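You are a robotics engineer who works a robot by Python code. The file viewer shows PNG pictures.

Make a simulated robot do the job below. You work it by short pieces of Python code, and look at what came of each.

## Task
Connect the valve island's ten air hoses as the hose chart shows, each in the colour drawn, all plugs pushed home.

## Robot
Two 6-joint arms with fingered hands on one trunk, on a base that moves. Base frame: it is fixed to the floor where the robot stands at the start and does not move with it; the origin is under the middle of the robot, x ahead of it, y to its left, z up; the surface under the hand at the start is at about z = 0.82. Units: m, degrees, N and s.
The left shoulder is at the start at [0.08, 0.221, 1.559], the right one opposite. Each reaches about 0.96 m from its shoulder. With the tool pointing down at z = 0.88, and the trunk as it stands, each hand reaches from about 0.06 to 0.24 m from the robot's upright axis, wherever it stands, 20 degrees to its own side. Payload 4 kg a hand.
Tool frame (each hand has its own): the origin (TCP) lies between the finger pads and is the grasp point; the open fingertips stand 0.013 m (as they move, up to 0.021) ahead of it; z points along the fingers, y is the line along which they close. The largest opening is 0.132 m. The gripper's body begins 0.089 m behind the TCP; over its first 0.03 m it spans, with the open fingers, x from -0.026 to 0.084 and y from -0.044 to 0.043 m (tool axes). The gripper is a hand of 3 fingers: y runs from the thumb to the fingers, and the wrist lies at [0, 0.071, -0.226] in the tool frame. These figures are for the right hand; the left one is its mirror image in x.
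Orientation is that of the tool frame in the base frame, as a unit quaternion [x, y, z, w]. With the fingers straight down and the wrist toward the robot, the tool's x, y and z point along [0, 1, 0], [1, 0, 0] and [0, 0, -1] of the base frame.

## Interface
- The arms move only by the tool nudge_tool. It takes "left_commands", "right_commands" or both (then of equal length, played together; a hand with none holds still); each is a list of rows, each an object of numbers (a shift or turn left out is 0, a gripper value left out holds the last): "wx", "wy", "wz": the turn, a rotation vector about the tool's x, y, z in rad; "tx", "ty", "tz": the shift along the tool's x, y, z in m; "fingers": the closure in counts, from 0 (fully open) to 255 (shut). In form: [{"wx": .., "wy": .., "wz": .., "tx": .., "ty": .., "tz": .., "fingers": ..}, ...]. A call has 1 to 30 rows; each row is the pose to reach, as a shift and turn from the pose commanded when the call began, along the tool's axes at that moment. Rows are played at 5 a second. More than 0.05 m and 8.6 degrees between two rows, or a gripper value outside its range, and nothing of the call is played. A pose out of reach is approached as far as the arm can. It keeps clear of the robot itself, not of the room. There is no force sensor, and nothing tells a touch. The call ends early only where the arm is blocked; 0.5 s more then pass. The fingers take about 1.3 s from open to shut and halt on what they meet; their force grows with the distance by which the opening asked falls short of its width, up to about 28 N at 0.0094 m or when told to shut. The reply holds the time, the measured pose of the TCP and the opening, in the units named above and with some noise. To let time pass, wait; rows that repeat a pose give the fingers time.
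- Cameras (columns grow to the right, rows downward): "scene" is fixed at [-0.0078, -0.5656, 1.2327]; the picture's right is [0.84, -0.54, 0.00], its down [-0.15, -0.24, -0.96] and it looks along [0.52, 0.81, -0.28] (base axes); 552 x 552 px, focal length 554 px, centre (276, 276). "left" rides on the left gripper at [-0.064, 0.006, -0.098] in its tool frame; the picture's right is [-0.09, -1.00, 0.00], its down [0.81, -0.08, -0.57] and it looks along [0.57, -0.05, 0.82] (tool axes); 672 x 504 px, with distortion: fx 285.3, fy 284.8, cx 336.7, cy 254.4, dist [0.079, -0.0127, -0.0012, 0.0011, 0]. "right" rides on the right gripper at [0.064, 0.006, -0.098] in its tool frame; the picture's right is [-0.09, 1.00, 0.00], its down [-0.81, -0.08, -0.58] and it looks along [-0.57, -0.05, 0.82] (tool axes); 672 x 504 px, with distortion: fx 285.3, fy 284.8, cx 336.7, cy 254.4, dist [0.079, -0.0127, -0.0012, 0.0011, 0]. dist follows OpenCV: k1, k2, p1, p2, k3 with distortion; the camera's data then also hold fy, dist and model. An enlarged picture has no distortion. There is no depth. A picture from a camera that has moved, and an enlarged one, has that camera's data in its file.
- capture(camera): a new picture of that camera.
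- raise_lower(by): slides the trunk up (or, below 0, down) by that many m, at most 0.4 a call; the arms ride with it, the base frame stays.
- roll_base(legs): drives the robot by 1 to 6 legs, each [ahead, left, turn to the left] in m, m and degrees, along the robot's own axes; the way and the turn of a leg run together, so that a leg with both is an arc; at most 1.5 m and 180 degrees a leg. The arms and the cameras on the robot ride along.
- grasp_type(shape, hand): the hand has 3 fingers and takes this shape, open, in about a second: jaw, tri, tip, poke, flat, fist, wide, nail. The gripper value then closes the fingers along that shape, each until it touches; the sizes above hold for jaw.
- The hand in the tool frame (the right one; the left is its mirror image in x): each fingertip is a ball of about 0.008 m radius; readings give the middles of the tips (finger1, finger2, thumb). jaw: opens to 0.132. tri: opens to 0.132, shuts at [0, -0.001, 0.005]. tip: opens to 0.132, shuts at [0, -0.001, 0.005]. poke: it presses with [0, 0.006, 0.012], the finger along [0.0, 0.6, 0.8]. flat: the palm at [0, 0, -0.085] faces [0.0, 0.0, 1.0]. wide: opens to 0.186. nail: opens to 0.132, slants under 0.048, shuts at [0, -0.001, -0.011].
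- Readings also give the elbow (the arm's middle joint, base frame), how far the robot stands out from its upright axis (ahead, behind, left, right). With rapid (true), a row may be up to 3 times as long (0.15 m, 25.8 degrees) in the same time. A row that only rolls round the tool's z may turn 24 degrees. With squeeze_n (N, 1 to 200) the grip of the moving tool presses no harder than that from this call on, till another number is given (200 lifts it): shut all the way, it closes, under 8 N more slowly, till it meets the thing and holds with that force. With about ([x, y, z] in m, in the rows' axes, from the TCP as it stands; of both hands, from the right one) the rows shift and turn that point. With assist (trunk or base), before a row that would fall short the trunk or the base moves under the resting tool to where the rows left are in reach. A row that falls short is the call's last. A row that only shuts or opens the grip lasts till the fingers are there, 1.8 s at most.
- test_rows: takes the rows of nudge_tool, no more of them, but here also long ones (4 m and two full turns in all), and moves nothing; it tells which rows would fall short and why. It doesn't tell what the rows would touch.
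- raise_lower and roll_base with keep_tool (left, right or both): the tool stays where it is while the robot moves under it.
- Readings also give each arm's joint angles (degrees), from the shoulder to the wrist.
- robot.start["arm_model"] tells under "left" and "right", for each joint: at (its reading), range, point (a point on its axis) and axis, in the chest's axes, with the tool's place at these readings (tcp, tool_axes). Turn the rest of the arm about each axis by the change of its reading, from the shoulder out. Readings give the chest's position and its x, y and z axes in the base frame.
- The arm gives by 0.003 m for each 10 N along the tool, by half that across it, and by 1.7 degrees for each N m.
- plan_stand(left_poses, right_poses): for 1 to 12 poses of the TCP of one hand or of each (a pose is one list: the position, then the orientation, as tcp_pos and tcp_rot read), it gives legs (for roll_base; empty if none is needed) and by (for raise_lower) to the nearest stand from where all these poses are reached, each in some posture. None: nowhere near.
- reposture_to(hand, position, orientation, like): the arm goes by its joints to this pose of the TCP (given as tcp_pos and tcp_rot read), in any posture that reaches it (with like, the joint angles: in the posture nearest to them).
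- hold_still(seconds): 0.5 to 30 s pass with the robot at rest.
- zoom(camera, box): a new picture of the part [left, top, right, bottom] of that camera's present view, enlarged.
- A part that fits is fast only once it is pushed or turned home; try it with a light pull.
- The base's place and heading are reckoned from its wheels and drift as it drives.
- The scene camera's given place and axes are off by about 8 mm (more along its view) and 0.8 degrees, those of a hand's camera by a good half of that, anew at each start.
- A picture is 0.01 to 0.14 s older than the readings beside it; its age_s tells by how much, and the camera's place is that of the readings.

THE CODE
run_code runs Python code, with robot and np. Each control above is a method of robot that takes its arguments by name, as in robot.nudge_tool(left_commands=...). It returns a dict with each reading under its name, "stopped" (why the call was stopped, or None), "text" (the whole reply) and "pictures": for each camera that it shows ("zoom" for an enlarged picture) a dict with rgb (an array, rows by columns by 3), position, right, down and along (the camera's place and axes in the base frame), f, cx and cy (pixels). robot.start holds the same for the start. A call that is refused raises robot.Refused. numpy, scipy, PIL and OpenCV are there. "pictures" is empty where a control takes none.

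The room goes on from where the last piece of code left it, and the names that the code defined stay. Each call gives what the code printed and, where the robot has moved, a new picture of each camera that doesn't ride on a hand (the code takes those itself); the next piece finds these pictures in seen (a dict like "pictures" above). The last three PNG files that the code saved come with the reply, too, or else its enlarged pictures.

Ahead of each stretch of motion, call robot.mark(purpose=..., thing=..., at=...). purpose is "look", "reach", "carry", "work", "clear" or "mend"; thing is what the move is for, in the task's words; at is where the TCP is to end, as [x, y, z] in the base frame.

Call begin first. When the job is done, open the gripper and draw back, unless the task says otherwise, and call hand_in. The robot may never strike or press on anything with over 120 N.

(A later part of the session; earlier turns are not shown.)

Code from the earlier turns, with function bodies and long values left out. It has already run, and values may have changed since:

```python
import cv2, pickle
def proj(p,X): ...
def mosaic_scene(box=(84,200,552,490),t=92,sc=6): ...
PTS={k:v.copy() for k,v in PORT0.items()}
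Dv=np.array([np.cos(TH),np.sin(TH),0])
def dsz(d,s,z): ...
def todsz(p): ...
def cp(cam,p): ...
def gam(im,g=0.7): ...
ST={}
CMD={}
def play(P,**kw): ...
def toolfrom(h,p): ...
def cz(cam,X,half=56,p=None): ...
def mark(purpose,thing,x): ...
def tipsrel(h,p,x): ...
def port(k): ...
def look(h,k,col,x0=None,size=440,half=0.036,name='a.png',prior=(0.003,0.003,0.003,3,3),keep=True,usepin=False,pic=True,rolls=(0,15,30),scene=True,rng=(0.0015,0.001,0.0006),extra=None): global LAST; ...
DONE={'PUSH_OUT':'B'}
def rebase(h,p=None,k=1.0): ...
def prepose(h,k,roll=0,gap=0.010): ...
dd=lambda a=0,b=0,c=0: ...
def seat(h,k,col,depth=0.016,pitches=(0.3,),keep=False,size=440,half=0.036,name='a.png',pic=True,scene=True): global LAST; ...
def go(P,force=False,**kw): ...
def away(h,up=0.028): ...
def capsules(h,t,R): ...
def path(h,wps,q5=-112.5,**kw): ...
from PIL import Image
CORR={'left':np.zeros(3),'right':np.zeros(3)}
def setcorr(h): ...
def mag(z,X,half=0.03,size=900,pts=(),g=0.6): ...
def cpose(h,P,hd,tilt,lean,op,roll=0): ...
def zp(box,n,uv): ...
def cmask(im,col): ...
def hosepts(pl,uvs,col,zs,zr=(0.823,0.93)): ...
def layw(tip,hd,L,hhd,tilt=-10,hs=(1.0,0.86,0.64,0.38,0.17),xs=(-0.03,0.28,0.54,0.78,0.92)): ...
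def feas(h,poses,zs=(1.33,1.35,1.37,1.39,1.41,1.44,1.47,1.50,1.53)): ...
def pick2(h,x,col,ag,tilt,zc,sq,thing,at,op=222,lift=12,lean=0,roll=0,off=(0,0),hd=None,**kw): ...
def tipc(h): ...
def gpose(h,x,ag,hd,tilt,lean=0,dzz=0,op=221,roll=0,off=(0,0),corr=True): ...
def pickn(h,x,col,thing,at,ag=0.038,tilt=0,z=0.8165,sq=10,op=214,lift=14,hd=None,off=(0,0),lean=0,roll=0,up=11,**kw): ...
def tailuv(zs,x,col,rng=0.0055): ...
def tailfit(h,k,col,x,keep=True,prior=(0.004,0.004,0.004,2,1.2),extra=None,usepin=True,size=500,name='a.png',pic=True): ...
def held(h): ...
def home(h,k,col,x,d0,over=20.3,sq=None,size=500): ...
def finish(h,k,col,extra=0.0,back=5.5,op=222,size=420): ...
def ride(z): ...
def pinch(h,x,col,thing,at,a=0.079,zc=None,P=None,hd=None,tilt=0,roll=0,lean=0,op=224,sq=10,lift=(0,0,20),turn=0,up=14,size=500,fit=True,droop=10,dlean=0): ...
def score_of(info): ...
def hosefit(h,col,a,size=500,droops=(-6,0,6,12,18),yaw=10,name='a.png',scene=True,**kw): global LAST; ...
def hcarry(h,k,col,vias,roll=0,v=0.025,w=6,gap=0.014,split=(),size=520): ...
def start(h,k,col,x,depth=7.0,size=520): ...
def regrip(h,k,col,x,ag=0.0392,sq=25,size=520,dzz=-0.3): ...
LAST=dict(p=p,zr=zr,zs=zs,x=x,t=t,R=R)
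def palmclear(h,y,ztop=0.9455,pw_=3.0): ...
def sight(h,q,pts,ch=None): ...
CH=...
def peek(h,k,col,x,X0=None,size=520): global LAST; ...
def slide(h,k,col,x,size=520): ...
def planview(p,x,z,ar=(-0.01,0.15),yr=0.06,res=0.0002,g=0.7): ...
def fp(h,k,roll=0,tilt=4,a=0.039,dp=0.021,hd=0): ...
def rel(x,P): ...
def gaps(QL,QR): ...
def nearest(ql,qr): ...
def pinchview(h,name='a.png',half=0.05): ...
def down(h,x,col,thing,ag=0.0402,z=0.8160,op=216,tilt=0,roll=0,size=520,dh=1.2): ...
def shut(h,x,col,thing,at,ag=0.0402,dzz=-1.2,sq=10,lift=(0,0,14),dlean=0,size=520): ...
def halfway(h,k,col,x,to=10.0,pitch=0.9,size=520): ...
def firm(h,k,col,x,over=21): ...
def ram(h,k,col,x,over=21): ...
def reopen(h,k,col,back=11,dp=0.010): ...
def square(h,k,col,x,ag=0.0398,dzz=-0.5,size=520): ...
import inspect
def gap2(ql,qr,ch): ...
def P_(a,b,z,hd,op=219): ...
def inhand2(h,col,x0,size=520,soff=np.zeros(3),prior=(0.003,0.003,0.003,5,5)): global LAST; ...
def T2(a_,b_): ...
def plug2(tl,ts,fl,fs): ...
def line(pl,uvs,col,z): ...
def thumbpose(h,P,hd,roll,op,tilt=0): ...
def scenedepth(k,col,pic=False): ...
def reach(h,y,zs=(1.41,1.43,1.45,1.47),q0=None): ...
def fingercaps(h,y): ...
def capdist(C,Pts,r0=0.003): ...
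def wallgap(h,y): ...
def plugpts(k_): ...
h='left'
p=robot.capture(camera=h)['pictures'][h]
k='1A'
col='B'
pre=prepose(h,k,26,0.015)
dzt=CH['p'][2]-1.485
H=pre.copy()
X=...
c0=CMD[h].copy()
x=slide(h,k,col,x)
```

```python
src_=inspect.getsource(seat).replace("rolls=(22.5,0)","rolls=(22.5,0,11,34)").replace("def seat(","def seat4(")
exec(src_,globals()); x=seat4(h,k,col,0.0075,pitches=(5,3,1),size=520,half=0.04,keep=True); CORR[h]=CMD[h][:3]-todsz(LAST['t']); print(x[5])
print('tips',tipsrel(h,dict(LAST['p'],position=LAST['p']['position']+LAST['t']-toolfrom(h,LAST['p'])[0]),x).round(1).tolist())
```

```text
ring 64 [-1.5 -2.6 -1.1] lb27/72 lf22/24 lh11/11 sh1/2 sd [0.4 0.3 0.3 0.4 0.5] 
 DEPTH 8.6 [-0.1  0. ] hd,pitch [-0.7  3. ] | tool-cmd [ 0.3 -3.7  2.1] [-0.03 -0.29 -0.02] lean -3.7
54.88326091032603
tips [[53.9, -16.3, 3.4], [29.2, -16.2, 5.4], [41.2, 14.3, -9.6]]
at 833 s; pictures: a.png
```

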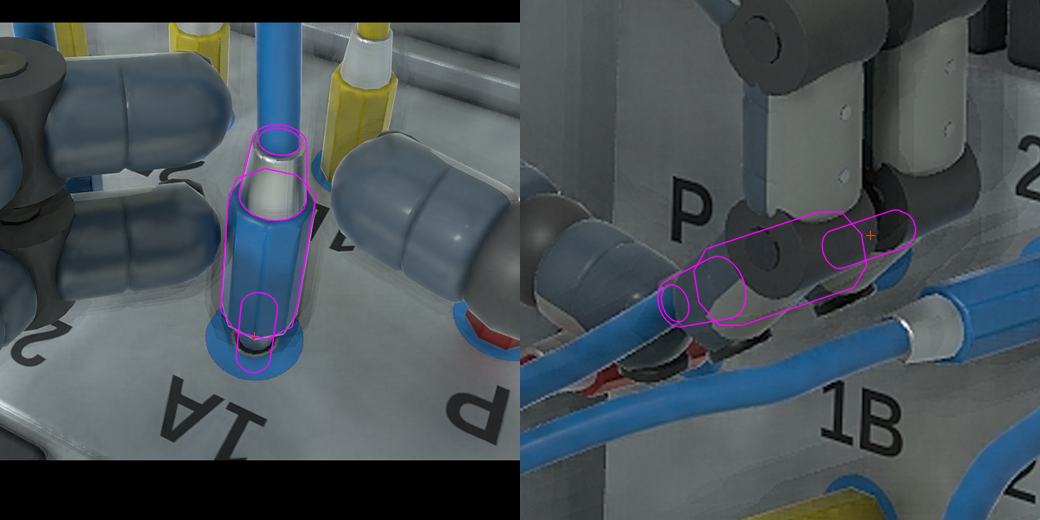

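```python
x[0]=port(k)[0]+0.0083; x=square(h,k,col,x,dzz=-1.0)
```

```text
left 2 rows; unreachable [] margin 32@0 clear 0.036@0 q end [-11.  40.  42. -15. -80. -78.] max dq 0.0
adj [ 0.7 -0.6  3. ] [-2. -4.] [[-0.0119, 0.0103, -0.0126], [0.0124, 0.0109, -0.0112], [-0.0008, -0.011, -0.014]]
ring 66 [-1.  -2.2 -0.4] lb17/40 lf9/13 lh6/6 sd [0.6 0.3 0.3 0.6 0.7] 
 DEPTH 8.3 [ 0.2 -0.1] hd,pitch [1.5 0.5] | tool-cmd [-0.5 -3.8  3. ] [ 0.14 -0.1   0.1 ] lean -3.7
[ 40.5  -3.8 -10.4] [ 0.996 -0.079  0.028]
at 836 s; pictures: scene, a.png
```

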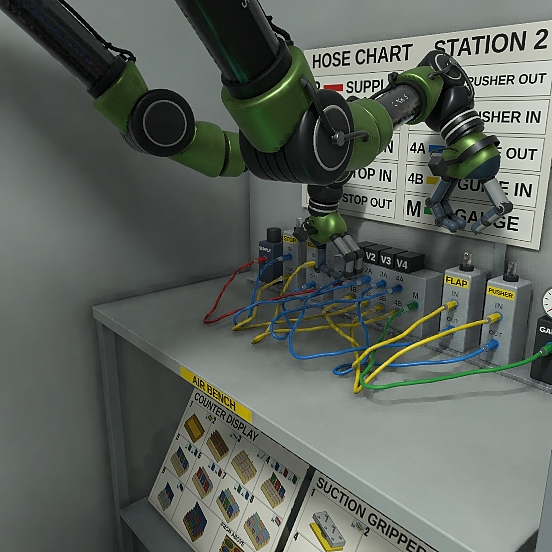

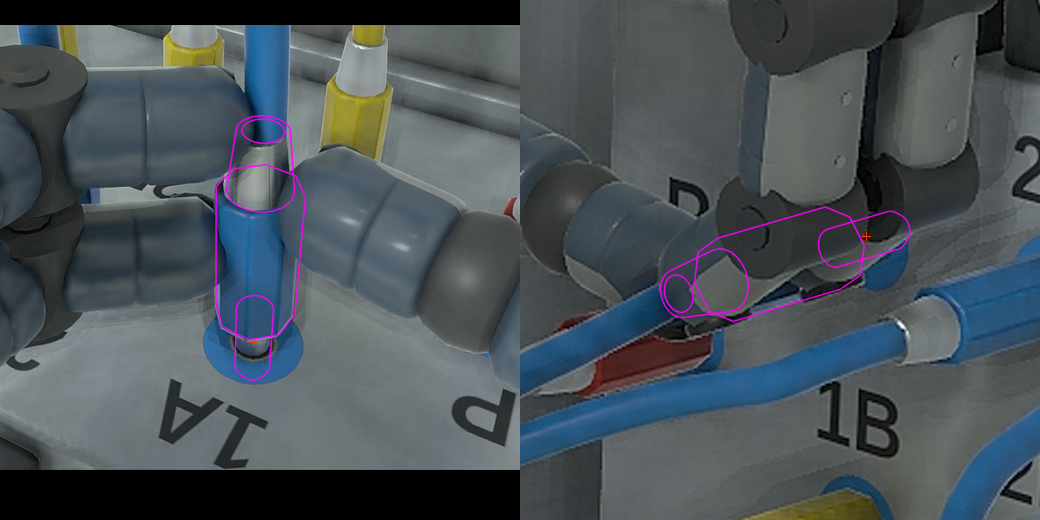

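```python
x[3]=1.0; x=ram(h,k,col,x,over=21.3)
```

```text
left 6 rows; unreachable [] margin 22@5 clear 0.020@5 q end [-11.  45.  32. -15. -76. -78.] max dq 2.0
[[-0.012, 0.0107, -0.0111], [0.0124, 0.0119, -0.0103], [0.0002, -0.0093, -0.0148]]
ring 59 [-1.8 -2.7 -0.9] lb12/21 lf10/11 lh7/8 sd [0.8 0.4 0.4 0.8 1.4] 
 DEPTH 15.2 [-0.4 -0.3] hd,pitch [-1.1 -1. ] | tool-cmd [-4.9 -2.9  2.4] [ 0.03 -0.29  0.11] lean -2.3
at 837 s; pictures: scene, a.png
```

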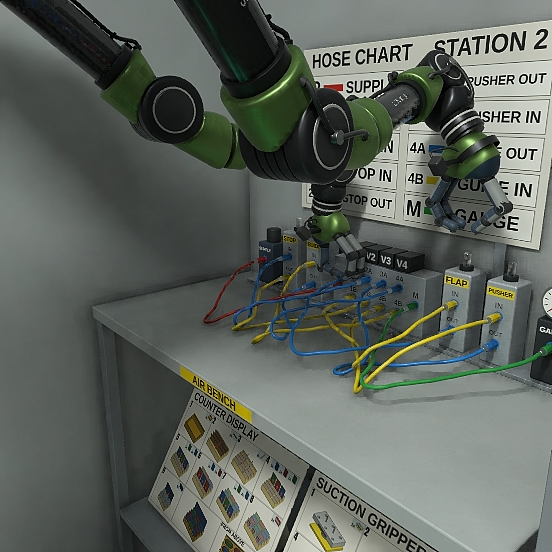

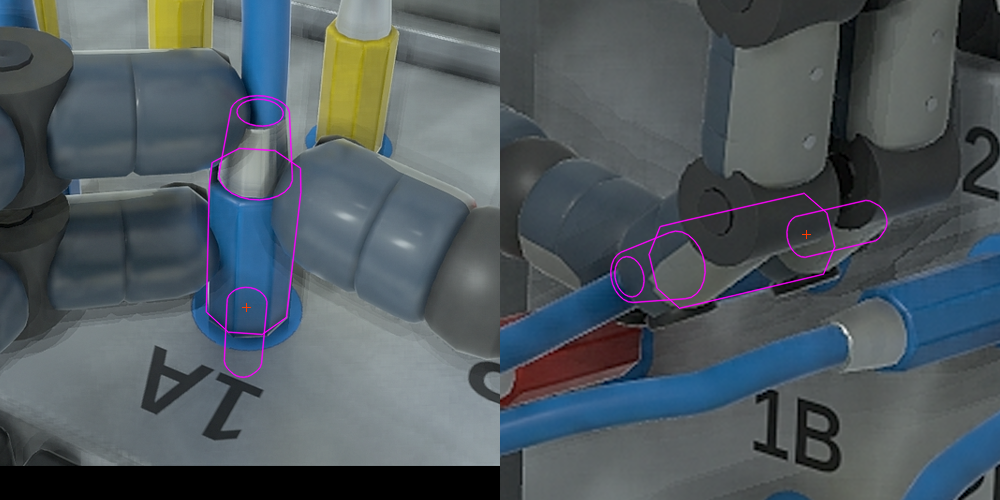

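```python
c=CMD[h].copy(); play({h:np.array([c+dd(1.0),c+dd(-3,0,-0.2),c+dd(-6.2,0,-0.3)])}); x=seat4(h,k,col,0.016,pitches=(0.3,),pic=False); dp=(x[0]-port(k)[0])*1000; assert dp>14.3
r1=CMD[h]+dd(0.8); r1[6]=224; mark('clear','blue hose plug',r1+dd(-10,0,40)); CMDs=CMD[h].copy(); CMD[h]=r1.copy(); y=away(h,0.036); CMD[h]=CMDs; y[0]-=0.006
go({h:np.array([r1,r1+0.4*(y-r1),y])})
x=seat4(h,k,col,0.016,pitches=(1,-1),size=520,half=0.03); DONE[k]=col; print(len(DONE),DONE)
```

```text
ring 63 [-1.5 -3.4 -0.2] lb12/22 lf6/11 lh7/7 sd [0.8 0.4 0.5 0.8 1.3] 
 DEPTH 16.0 [-0.  0.] hd,pitch [-0.4  0.6] | tool-cmd [-0.1 -2.7  3.5] [-0.02  0.16  0.1 ] lean -3.8
left 3 rows; unreachable [] margin 26@0 clear 0.026@0 q end [ -9.  35.  55. -15. -87. -83.] max dq 10.0
ring 66 [-0.8 -1.8 -0. ] lb44/49 lf20/20 lh9/9 sb35/36 sf20/21 sh7/9 sd [0.1 0.2 0.3 0.3 0.4] 
 DEPTH 16.0 [0.  0.2] hd,pitch [0.4 0.7] | tool-cmd [-0.4 -4.   3. ] [ 0.11  0.01 -0.03] lean -3.3
20 {'PUSH_OUT': 'B', 'PUSH_IN': 'Y', '3B': 'Y', '2B': 'Y', 'STOP_OUT': 'Y', 'GUIDE_OUT': 'B', '4B': 'Y', 'GUIDE_IN': 'Y', '3A': 'B', '1B': 'Y', 'M': 'G', 'GAUGE': 'G', '4A': 'B', 'FLAP_OUT': 'B', 'FLAP_IN': 'Y', '2A': 'B', 'STOP_IN': 'B', 'SUP': 'R', 'P': 'R', '1A': 'B'}
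at 840 s; pictures: scene, a.png
```

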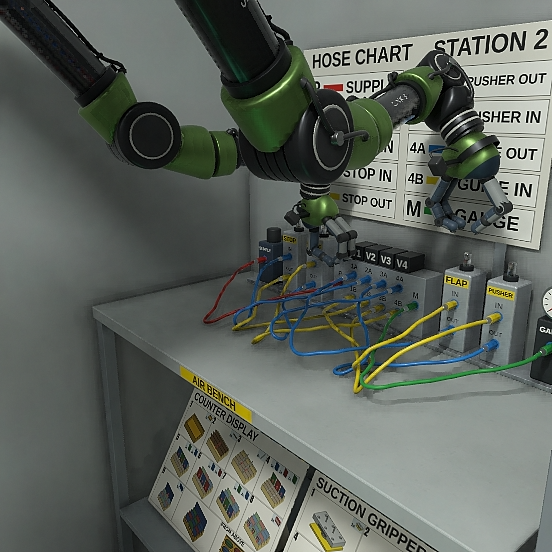

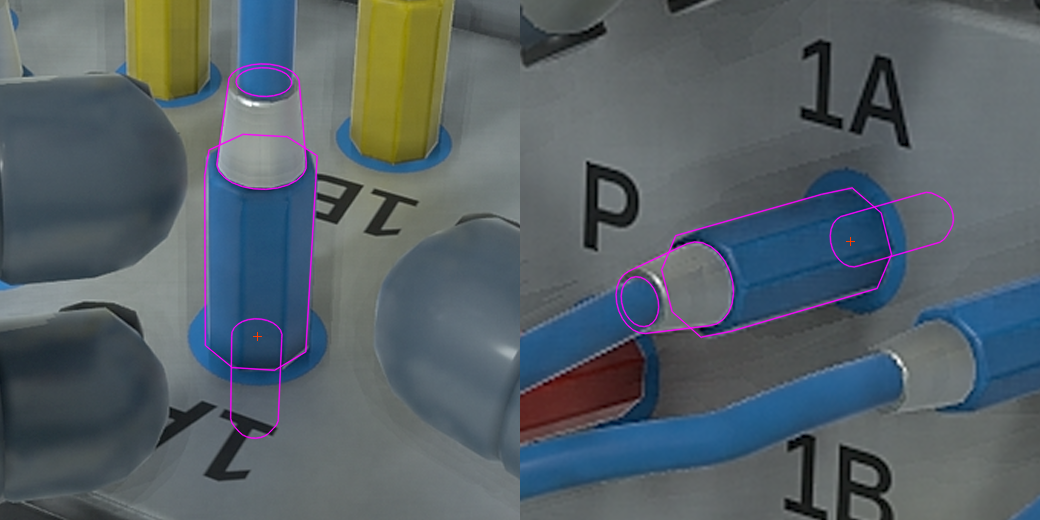

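```python
order=['SUP','STOP_IN','STOP_OUT','GUIDE_IN','GUIDE_OUT','P','1A','2A','3A','4A','1B','2B','3B','4B','M','FLAP_IN','FLAP_OUT','PUSH_IN','PUSH_OUT','GAUGE']
tiles=[]
for k_ in order:
    try:
        x_,zs_=scenedepth(k_,DONE[k_]); im=mag(zs_,PTS[k_]-0.013*Dv,0.026,270).copy()
    except Exception as e:
        print(k_,'failed',e); im=np.zeros((270,270,3),np.uint8)
    cv2.putText(im,k_,(4,18),0,0.6,(255,255,255),2); tiles.append(im)
Image.fromarray(np.vstack([np.hstack(tiles[i:i+5]) for i in range(0,20,5)])).save('a.png')
```

```text
SUP depth 15.9 [0.4 1. ] sb56/61 sf13/16 sh1/7 sd [0.3 0.2 0.2 0.5 0.4]
STOP_IN depth 16.3 [0.1 1.1] sb26/34 sf14/17 sh5/8 sd [0.4 0.3 0.3 0.7 0.5]
STOP_OUT depth 16.1 [0.4 0.3] sb40/62 sf17/17 sh2/8 sd [0.3 0.2 0.2 0.6 0.4]
GUIDE_IN depth 15.9 [0.3 0.6] sb61/65 sf16/18 sh5/9 sd [0.3 0.2 0.2 0.5 0.4]
GUIDE_OUT depth 16.2 [0.2 1.2] sb23/35 sf15/19 sh7/8 sd [0.4 0.3 0.3 0.7 0.5]
P depth 16.1 [0.1 0.1] sb36/68 sf9/20 sd [0.3 0.2 0.3 0.6 0.5]
1A depth 16.3 [0.  0.7] sb36/36 sf18/21 sh7/9 sd [0.5 0.3 0.3 0.6 0.5]
2A depth 14.8 [0.3 0.6] sb35/38 sf19/22 sh7/10 sd [0.5 0.2 0.2 0.6 0.5]
3A depth 16.3 [-0.   0.5] sb36/38 sf19/23 sh8/10 sd [0.5 0.2 0.3 0.6 0.5]
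4A depth 15.5 [-0.2 -0.4] sb30/38 sf21/23 sh9/10 sd [0.6 0.2 0.2 0.6 0.5]
1B depth 16.0 [ 0.1 -0. ] sb39/69 sf9/21 sd [0.3 0.2 0.2 0.5 0.4]
2B depth 15.8 [0.1 0.2] sb27/70 sf6/21 sh10/10 sd [0.3 0.2 0.2 0.4 0.4]
3B depth 16.1 [0.9 0.7] sb55/71 sf19/23 sh10/10 sd [0.3 0.2 0.2 0.4 0.4]
4B depth 15.3 [-0.1 -0.3] sb37/73 sf21/24 sh10/10 sd [0.4 0.2 0.2 0.5 0.4]
M depth 15.9 [0.2 0.5] sb65/73 sf24/24 sh5/10 sd [0.3 0.2 0.2 0.4 0.3]
FLAP_IN depth 15.9 [ 0.  -0.6] sb67/73 sf24/27 sh4/11 sd [0.4 0.2 0.2 0.4 0.3]
FLAP_OUT depth 14.7 [-0.  -0.9] sb33/38 sf14/26 sh1/11 sd [0.7 0.2 0.3 0.7 0.6]
PUSH_IN depth 15.7 [-0.4  0.4] sb60/74 sf22/27 sh3/11 sd [0.4 0.2 0.2 0.4 0.4]
PUSH_OUT depth 14.3 [-0.2 -0.4] sb32/37 sf26/28 sh11/12 sd [0.7 0.2 0.2 0.6 0.6]
GAUGE depth 13.9 [-0.1 -1.1] sb47/53 sf29/33 sh7/13 sd [0.7 0.2 0.2 0.5 0.5]
at 840 s; pictures: a.png
```

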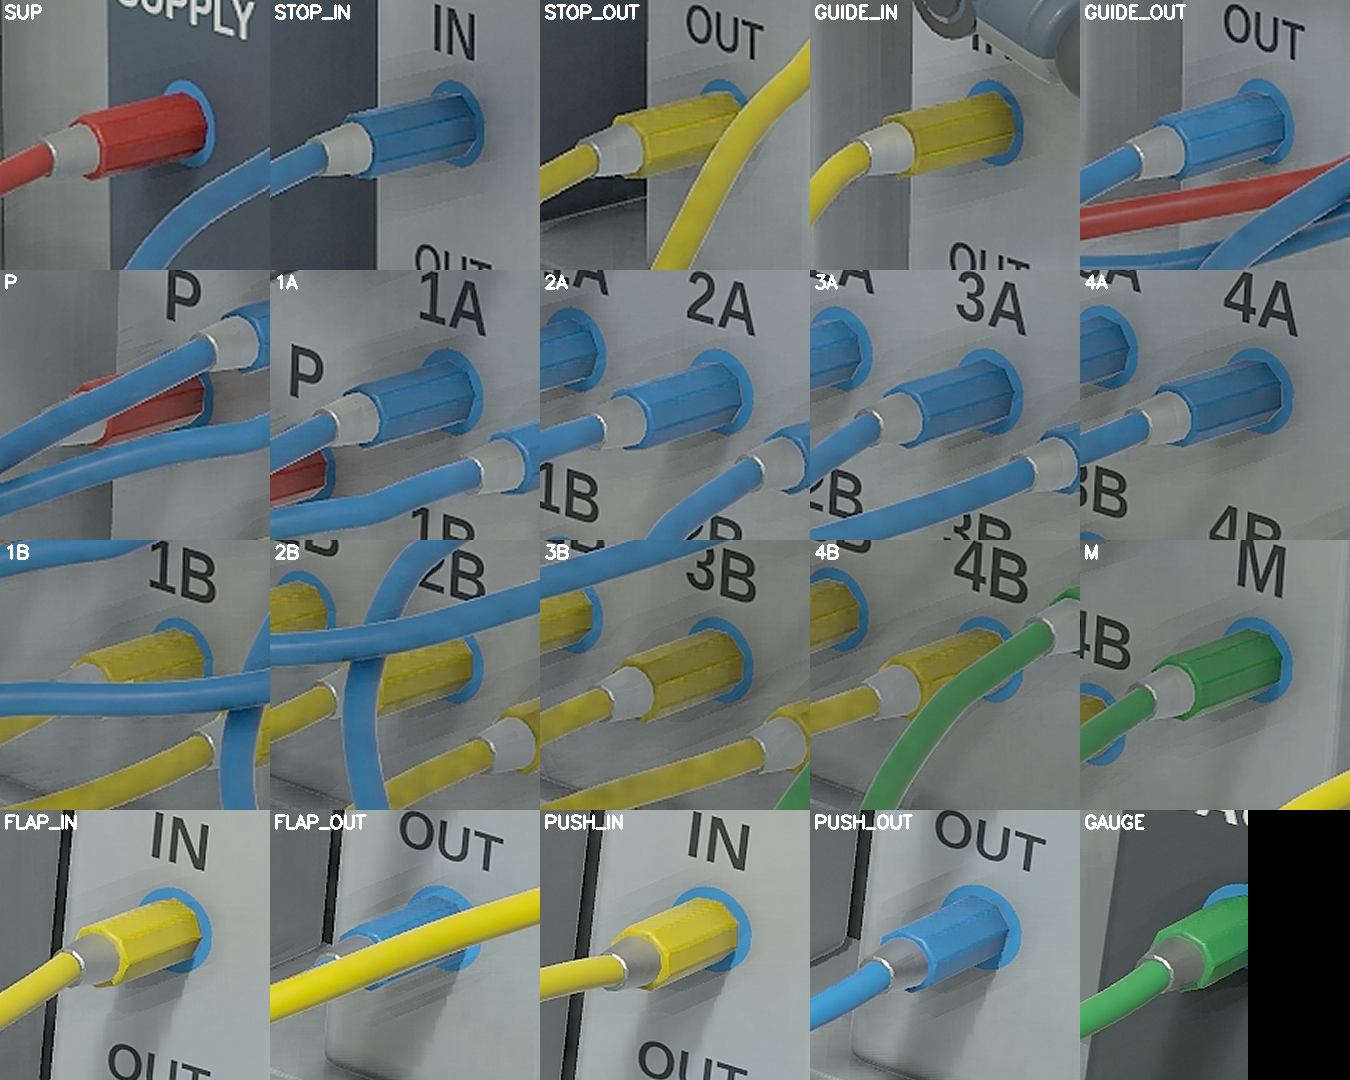

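```python
res={}; tiles=[]
for hh,ks in (('left',['2A','3A','4A','4B','2B','1B']),('right',['FLAP_OUT','FLAP_IN','PUSH_OUT','PUSH_IN','GAUGE','M'])):
    pp=robot.capture(camera=hh)['pictures'][hh]
    for k_ in ks:
        u,v=proj(cp(hh,pp),PTS[k_])[0]
        if not(5<u<667 and 5<v<499): print(k_,'out of view',u,v); continue
        z_=cz(hh,PTS[k_]-0.012*Dv,half=56,p=pp); im=mag(z_,PTS[k_]-0.012*Dv,0.026,340).copy(); cv2.putText(im,k_,(4,18),0,0.6,(255,255,255),2); tiles.append(im)
while len(tiles)%4: tiles.append(np.zeros((340,340,3),np.uint8))
Image.fromarray(np.vstack([np.hstack(tiles[i:i+4]) for i in range(0,len(tiles),4)])).save('a.png')
Image.fromarray(gam(pp['rgb'])).save('b.png')
```

```text
at 840 s; pictures: a.png, b.png
```

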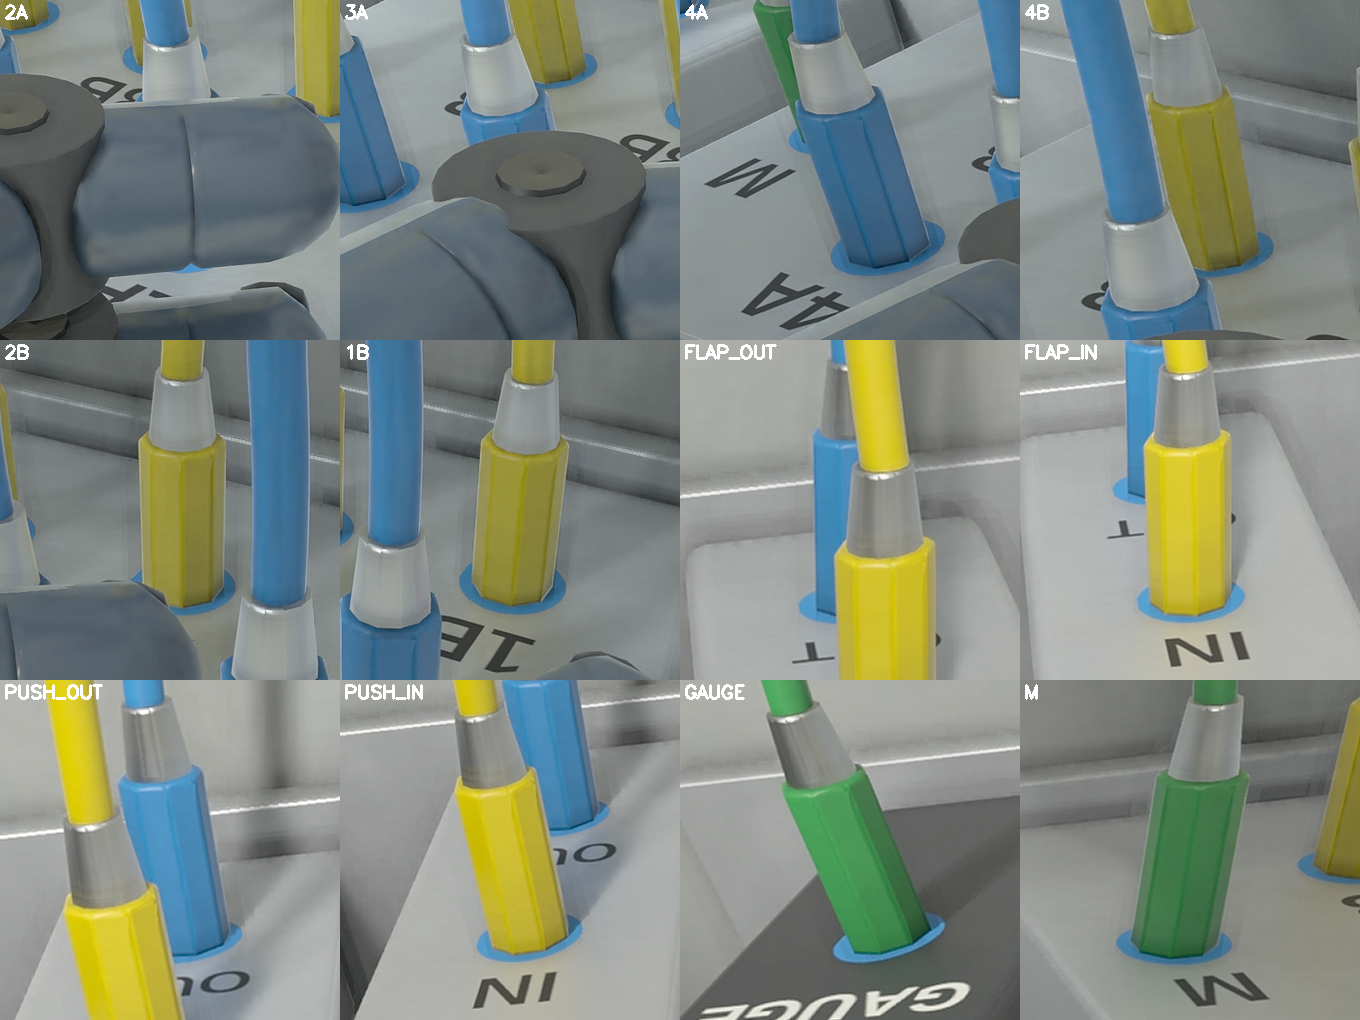

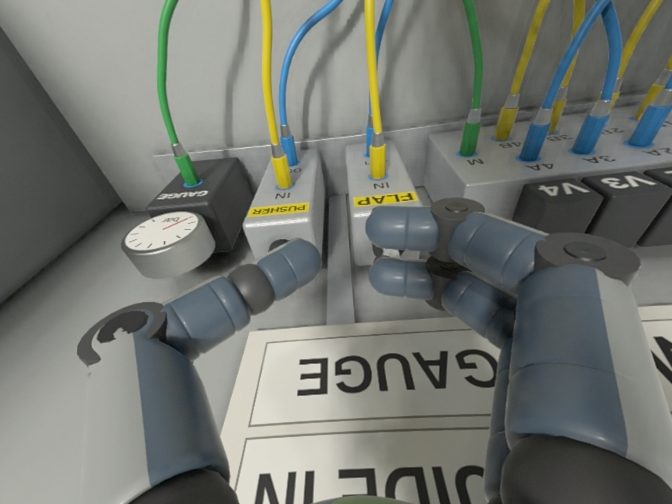

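```python
tiles=[]
for k_ in ('4A','3A','2A'):
    z_=cz('right',PTS[k_]-0.008*Dv,half=56,p=pp); im=mag(z_,PTS[k_]-0.006*Dv,0.016,440).copy(); cv2.putText(im,k_,(4,18),0,0.6,(255,255,255),2); tiles.append(im)
Image.fromarray(np.hstack(tiles)).save('a.png')
for k_ in ('4A','3A','2A','PUSH_OUT','GAUGE'): x_=seat4('right',k_,DONE[k_],0.016,pitches=(0.5,),pic=False)
z2=cp('scene',robot.zoom(camera='scene',box=[192,215,552,415])['pictures']['zoom']); print(z2['rgb'].shape)
M_=cp('scene',mosaic_scene((190,220,552,410))); print(M_['rgb'].shape); im=gam(M_['rgb'],0.75); Image.fromarray(im).resize((1500,int(1500*im.shape[0]/im.shape[1])),Image.BICUBIC).save('c.png')
```

```text
ring 65 [-2.3  0.4 -0.8] rb73/78 rf20/22 rh11/12 sb14/39 sf21/24 sh8/10 sd [0.1 0.2 0.3 0.4 0.5] 
 DEPTH 15.7 [0. 0.] hd,pitch [-0.5 -0.1] | tool-cmd [-2.6  0.1  5.9] [ 0.1  -0.11  0.05] lean -3.3
ring 62 [-2.2  0.3 -0.8] rb69/84 rf20/24 rh11/13 sb5/39 sf22/23 sh9/10 sd [0.1 0.3 0.3 0.4 0.5] 
 DEPTH 15.9 [ 0. -0.] hd,pitch [0.2 0.1] | tool-cmd [-2.5  0.   5.9] [ 0.1  -0.11  0.05] lean -3.3
ring 0 [0. 0. 0.] rb83/88 rf19/23 rh10/14 sb17/39 sf6/22 sh7/9 sd [0.1 0.3 0.3 0.5 0.5] 
 DEPTH 18.2 [-0.1  1.2] hd,pitch [-2.8  3.6] | tool-cmd [-0.3 -0.3  6.7] [ 0.1  -0.11  0.05] lean -3.3
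ring 34 [-2.2 -0.1 -0.8] rb38/61 rf12/15 rh6/9 sb15/40 sf27/29 sh7/11 sd [0.1 0.2 0.3 0.3 0.5] 
 DEPTH 15.8 [-0.3  0.1] hd,pitch [-1.5  0.6] | tool-cmd [-2.5 -0.4  5.9] [ 0.1  -0.11  0.05] lean -3.3
ring 57 [-2.5 -0.4 -0.8] rb82/95 rf0/17 rh1/9 sb47/50 sf29/32 sh3/12 sd [0.1 0.2 0.2 0.3 0.3] 
 DEPTH 15.5 [-0.2 -0.1] hd,pitch [-1.5  0. ] | tool-cmd [-2.8 -0.7  5.9] [ 0.1  -0.11  0.05] lean -3.3
(552, 552, 3)
(1140, 2172, 3)
at 840 s; pictures: a.png, c.png
```

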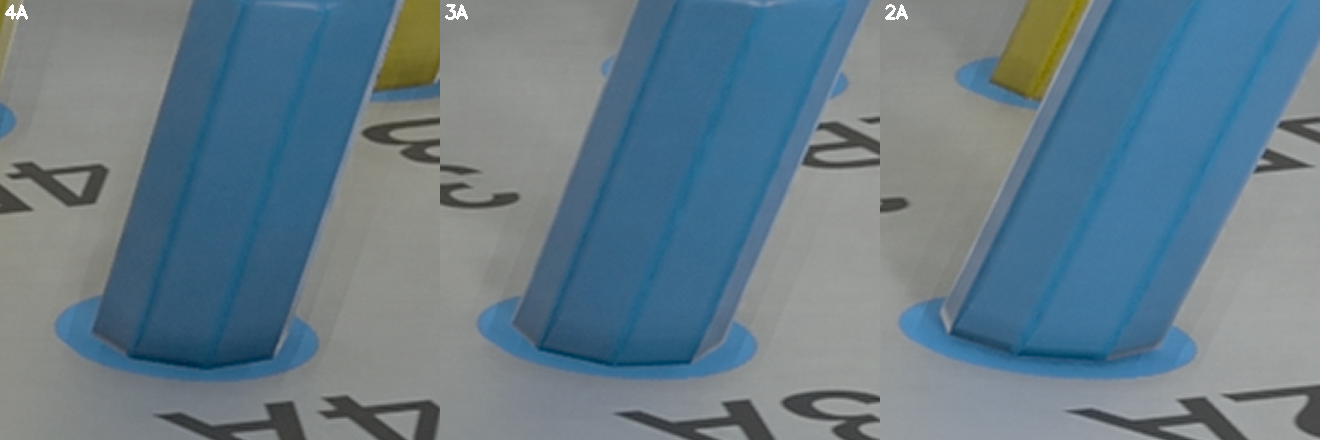

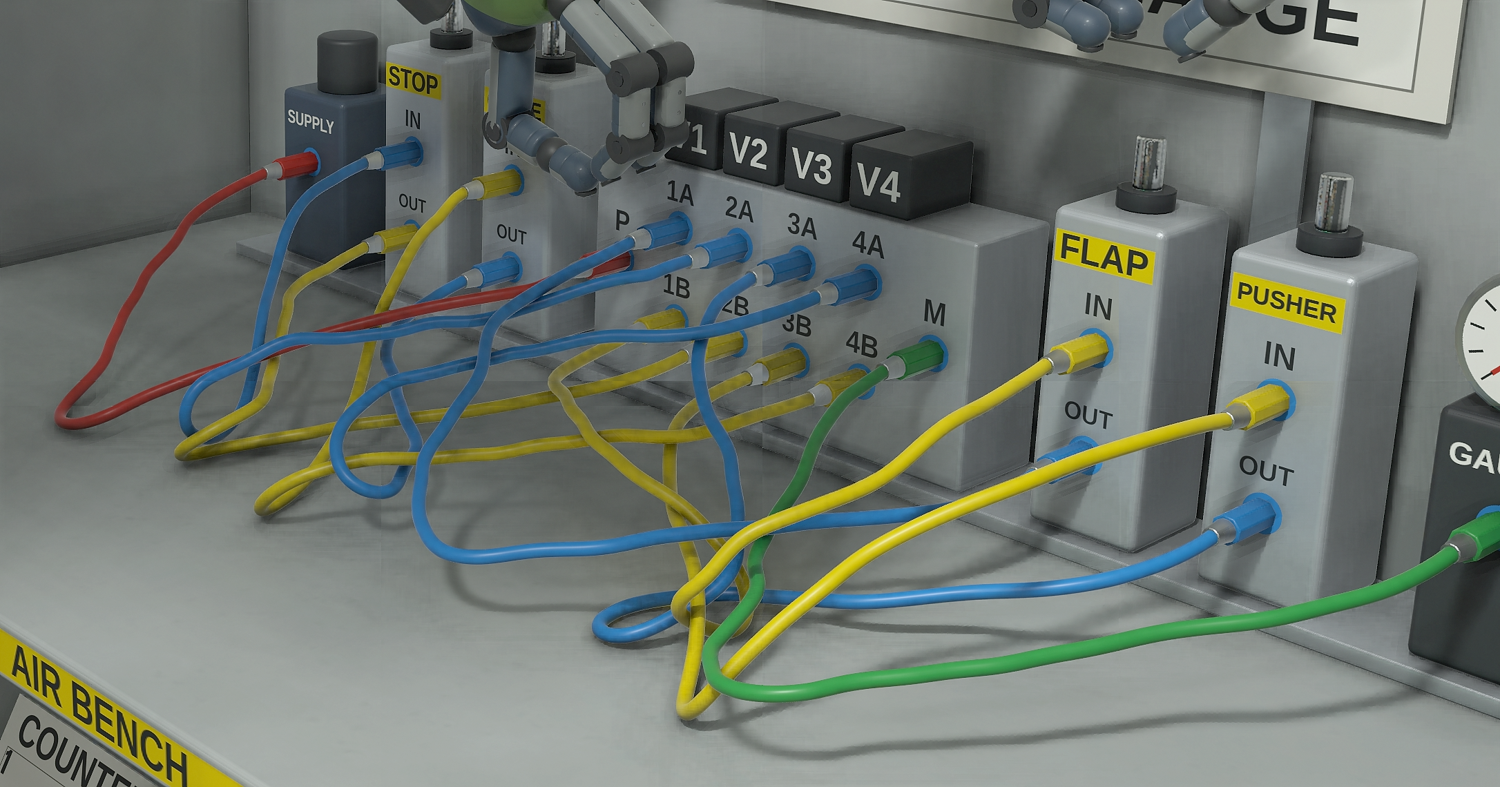

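```python
PL=[0.53,0.33,1.04,0,10,-10,0,0]; PR=[0.58,-0.14,1.07,0,14,0,0,0]
XL=path('left',[[0.66,0.21,0.985,-2,8,-22,215,0],[0.59,0.28,1.025,0,10,-14,100,0],PL],v=0.03,w=7)
XR=path('right',[[0.64,-0.11,1.06,0,10,0,160,0],PR],v=0.02,w=7)
mark('clear','blue hose plug',PL); go({'left':XL,'right':XR}); print(ST['left_gripper_width'],ST['right_gripper_width'])
M_=cp('scene',mosaic_scene((190,220,552,410))); im=gam(M_['rgb'],0.75); Image.fromarray(im).resize((1500,int(1500*im.shape[0]/im.shape[1])),Image.BICUBIC).save('c.png')
pl=robot.capture(camera='left')['pictures']['left']; pr=robot.capture(camera='right')['pictures']['right']
Image.fromarray(np.hstack([gam(pl['rgb'])[::-1,::-1],gam(pr['rgb'])[::-1,::-1]])).save('a.png')
```

```text
left 11 rows; unreachable [] margin 4@10 clear 0.053@0 q end [  -3.    7.  115.  -33. -111. -100.] max dq 10.0
right 9 rows; unreachable [] margin 6@5 clear 0.053@0 q end [  -7.   14.  110.  -44. -109.  -99.] max dq 7.0
0.1302 0.1309
at 843 s; pictures: scene, c.png, a.png
```

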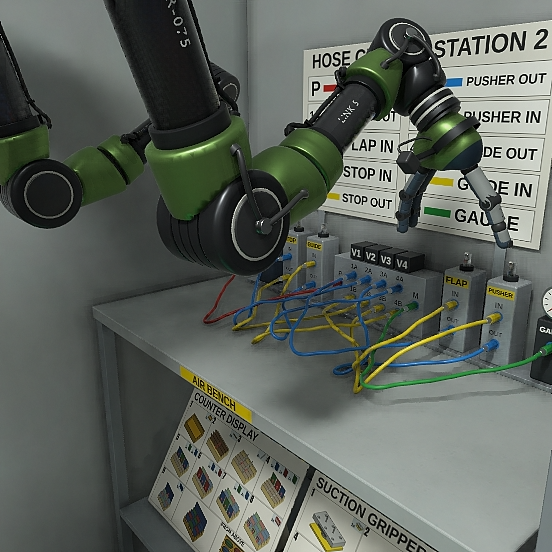

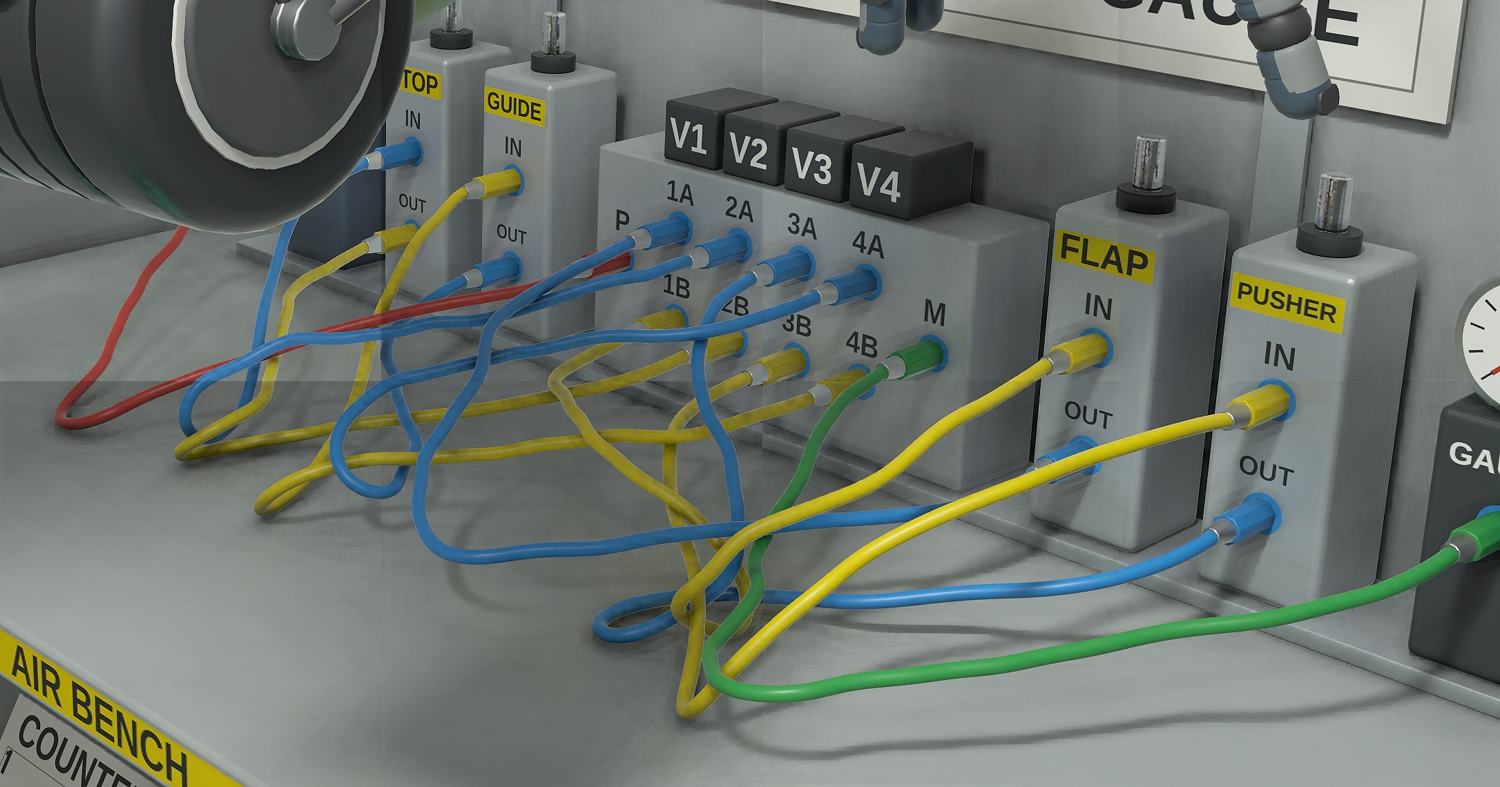

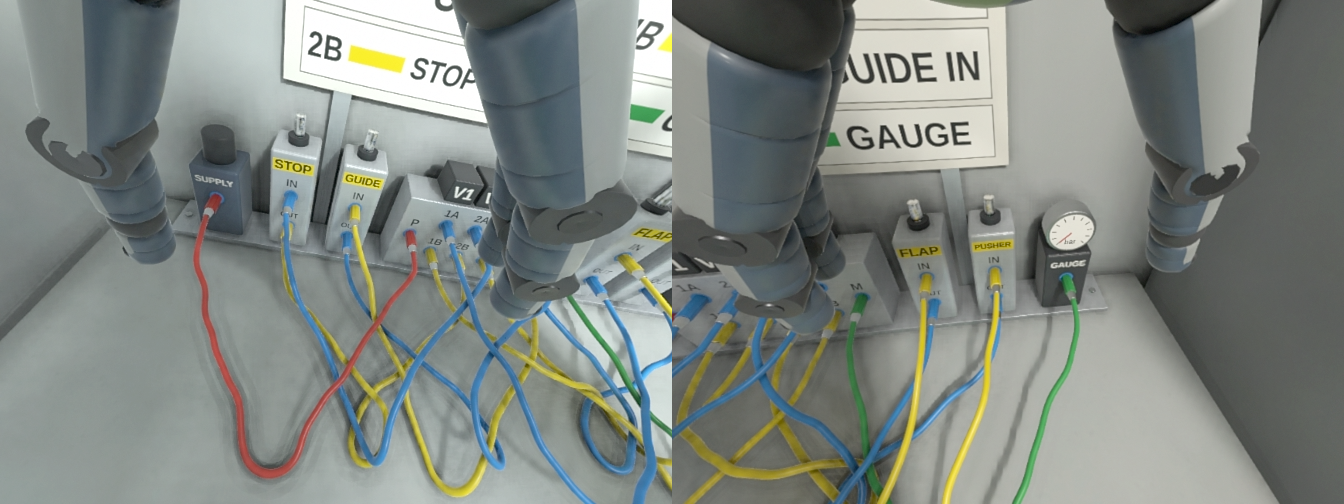

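Request:
hand_in()

```text
Handed in.
```

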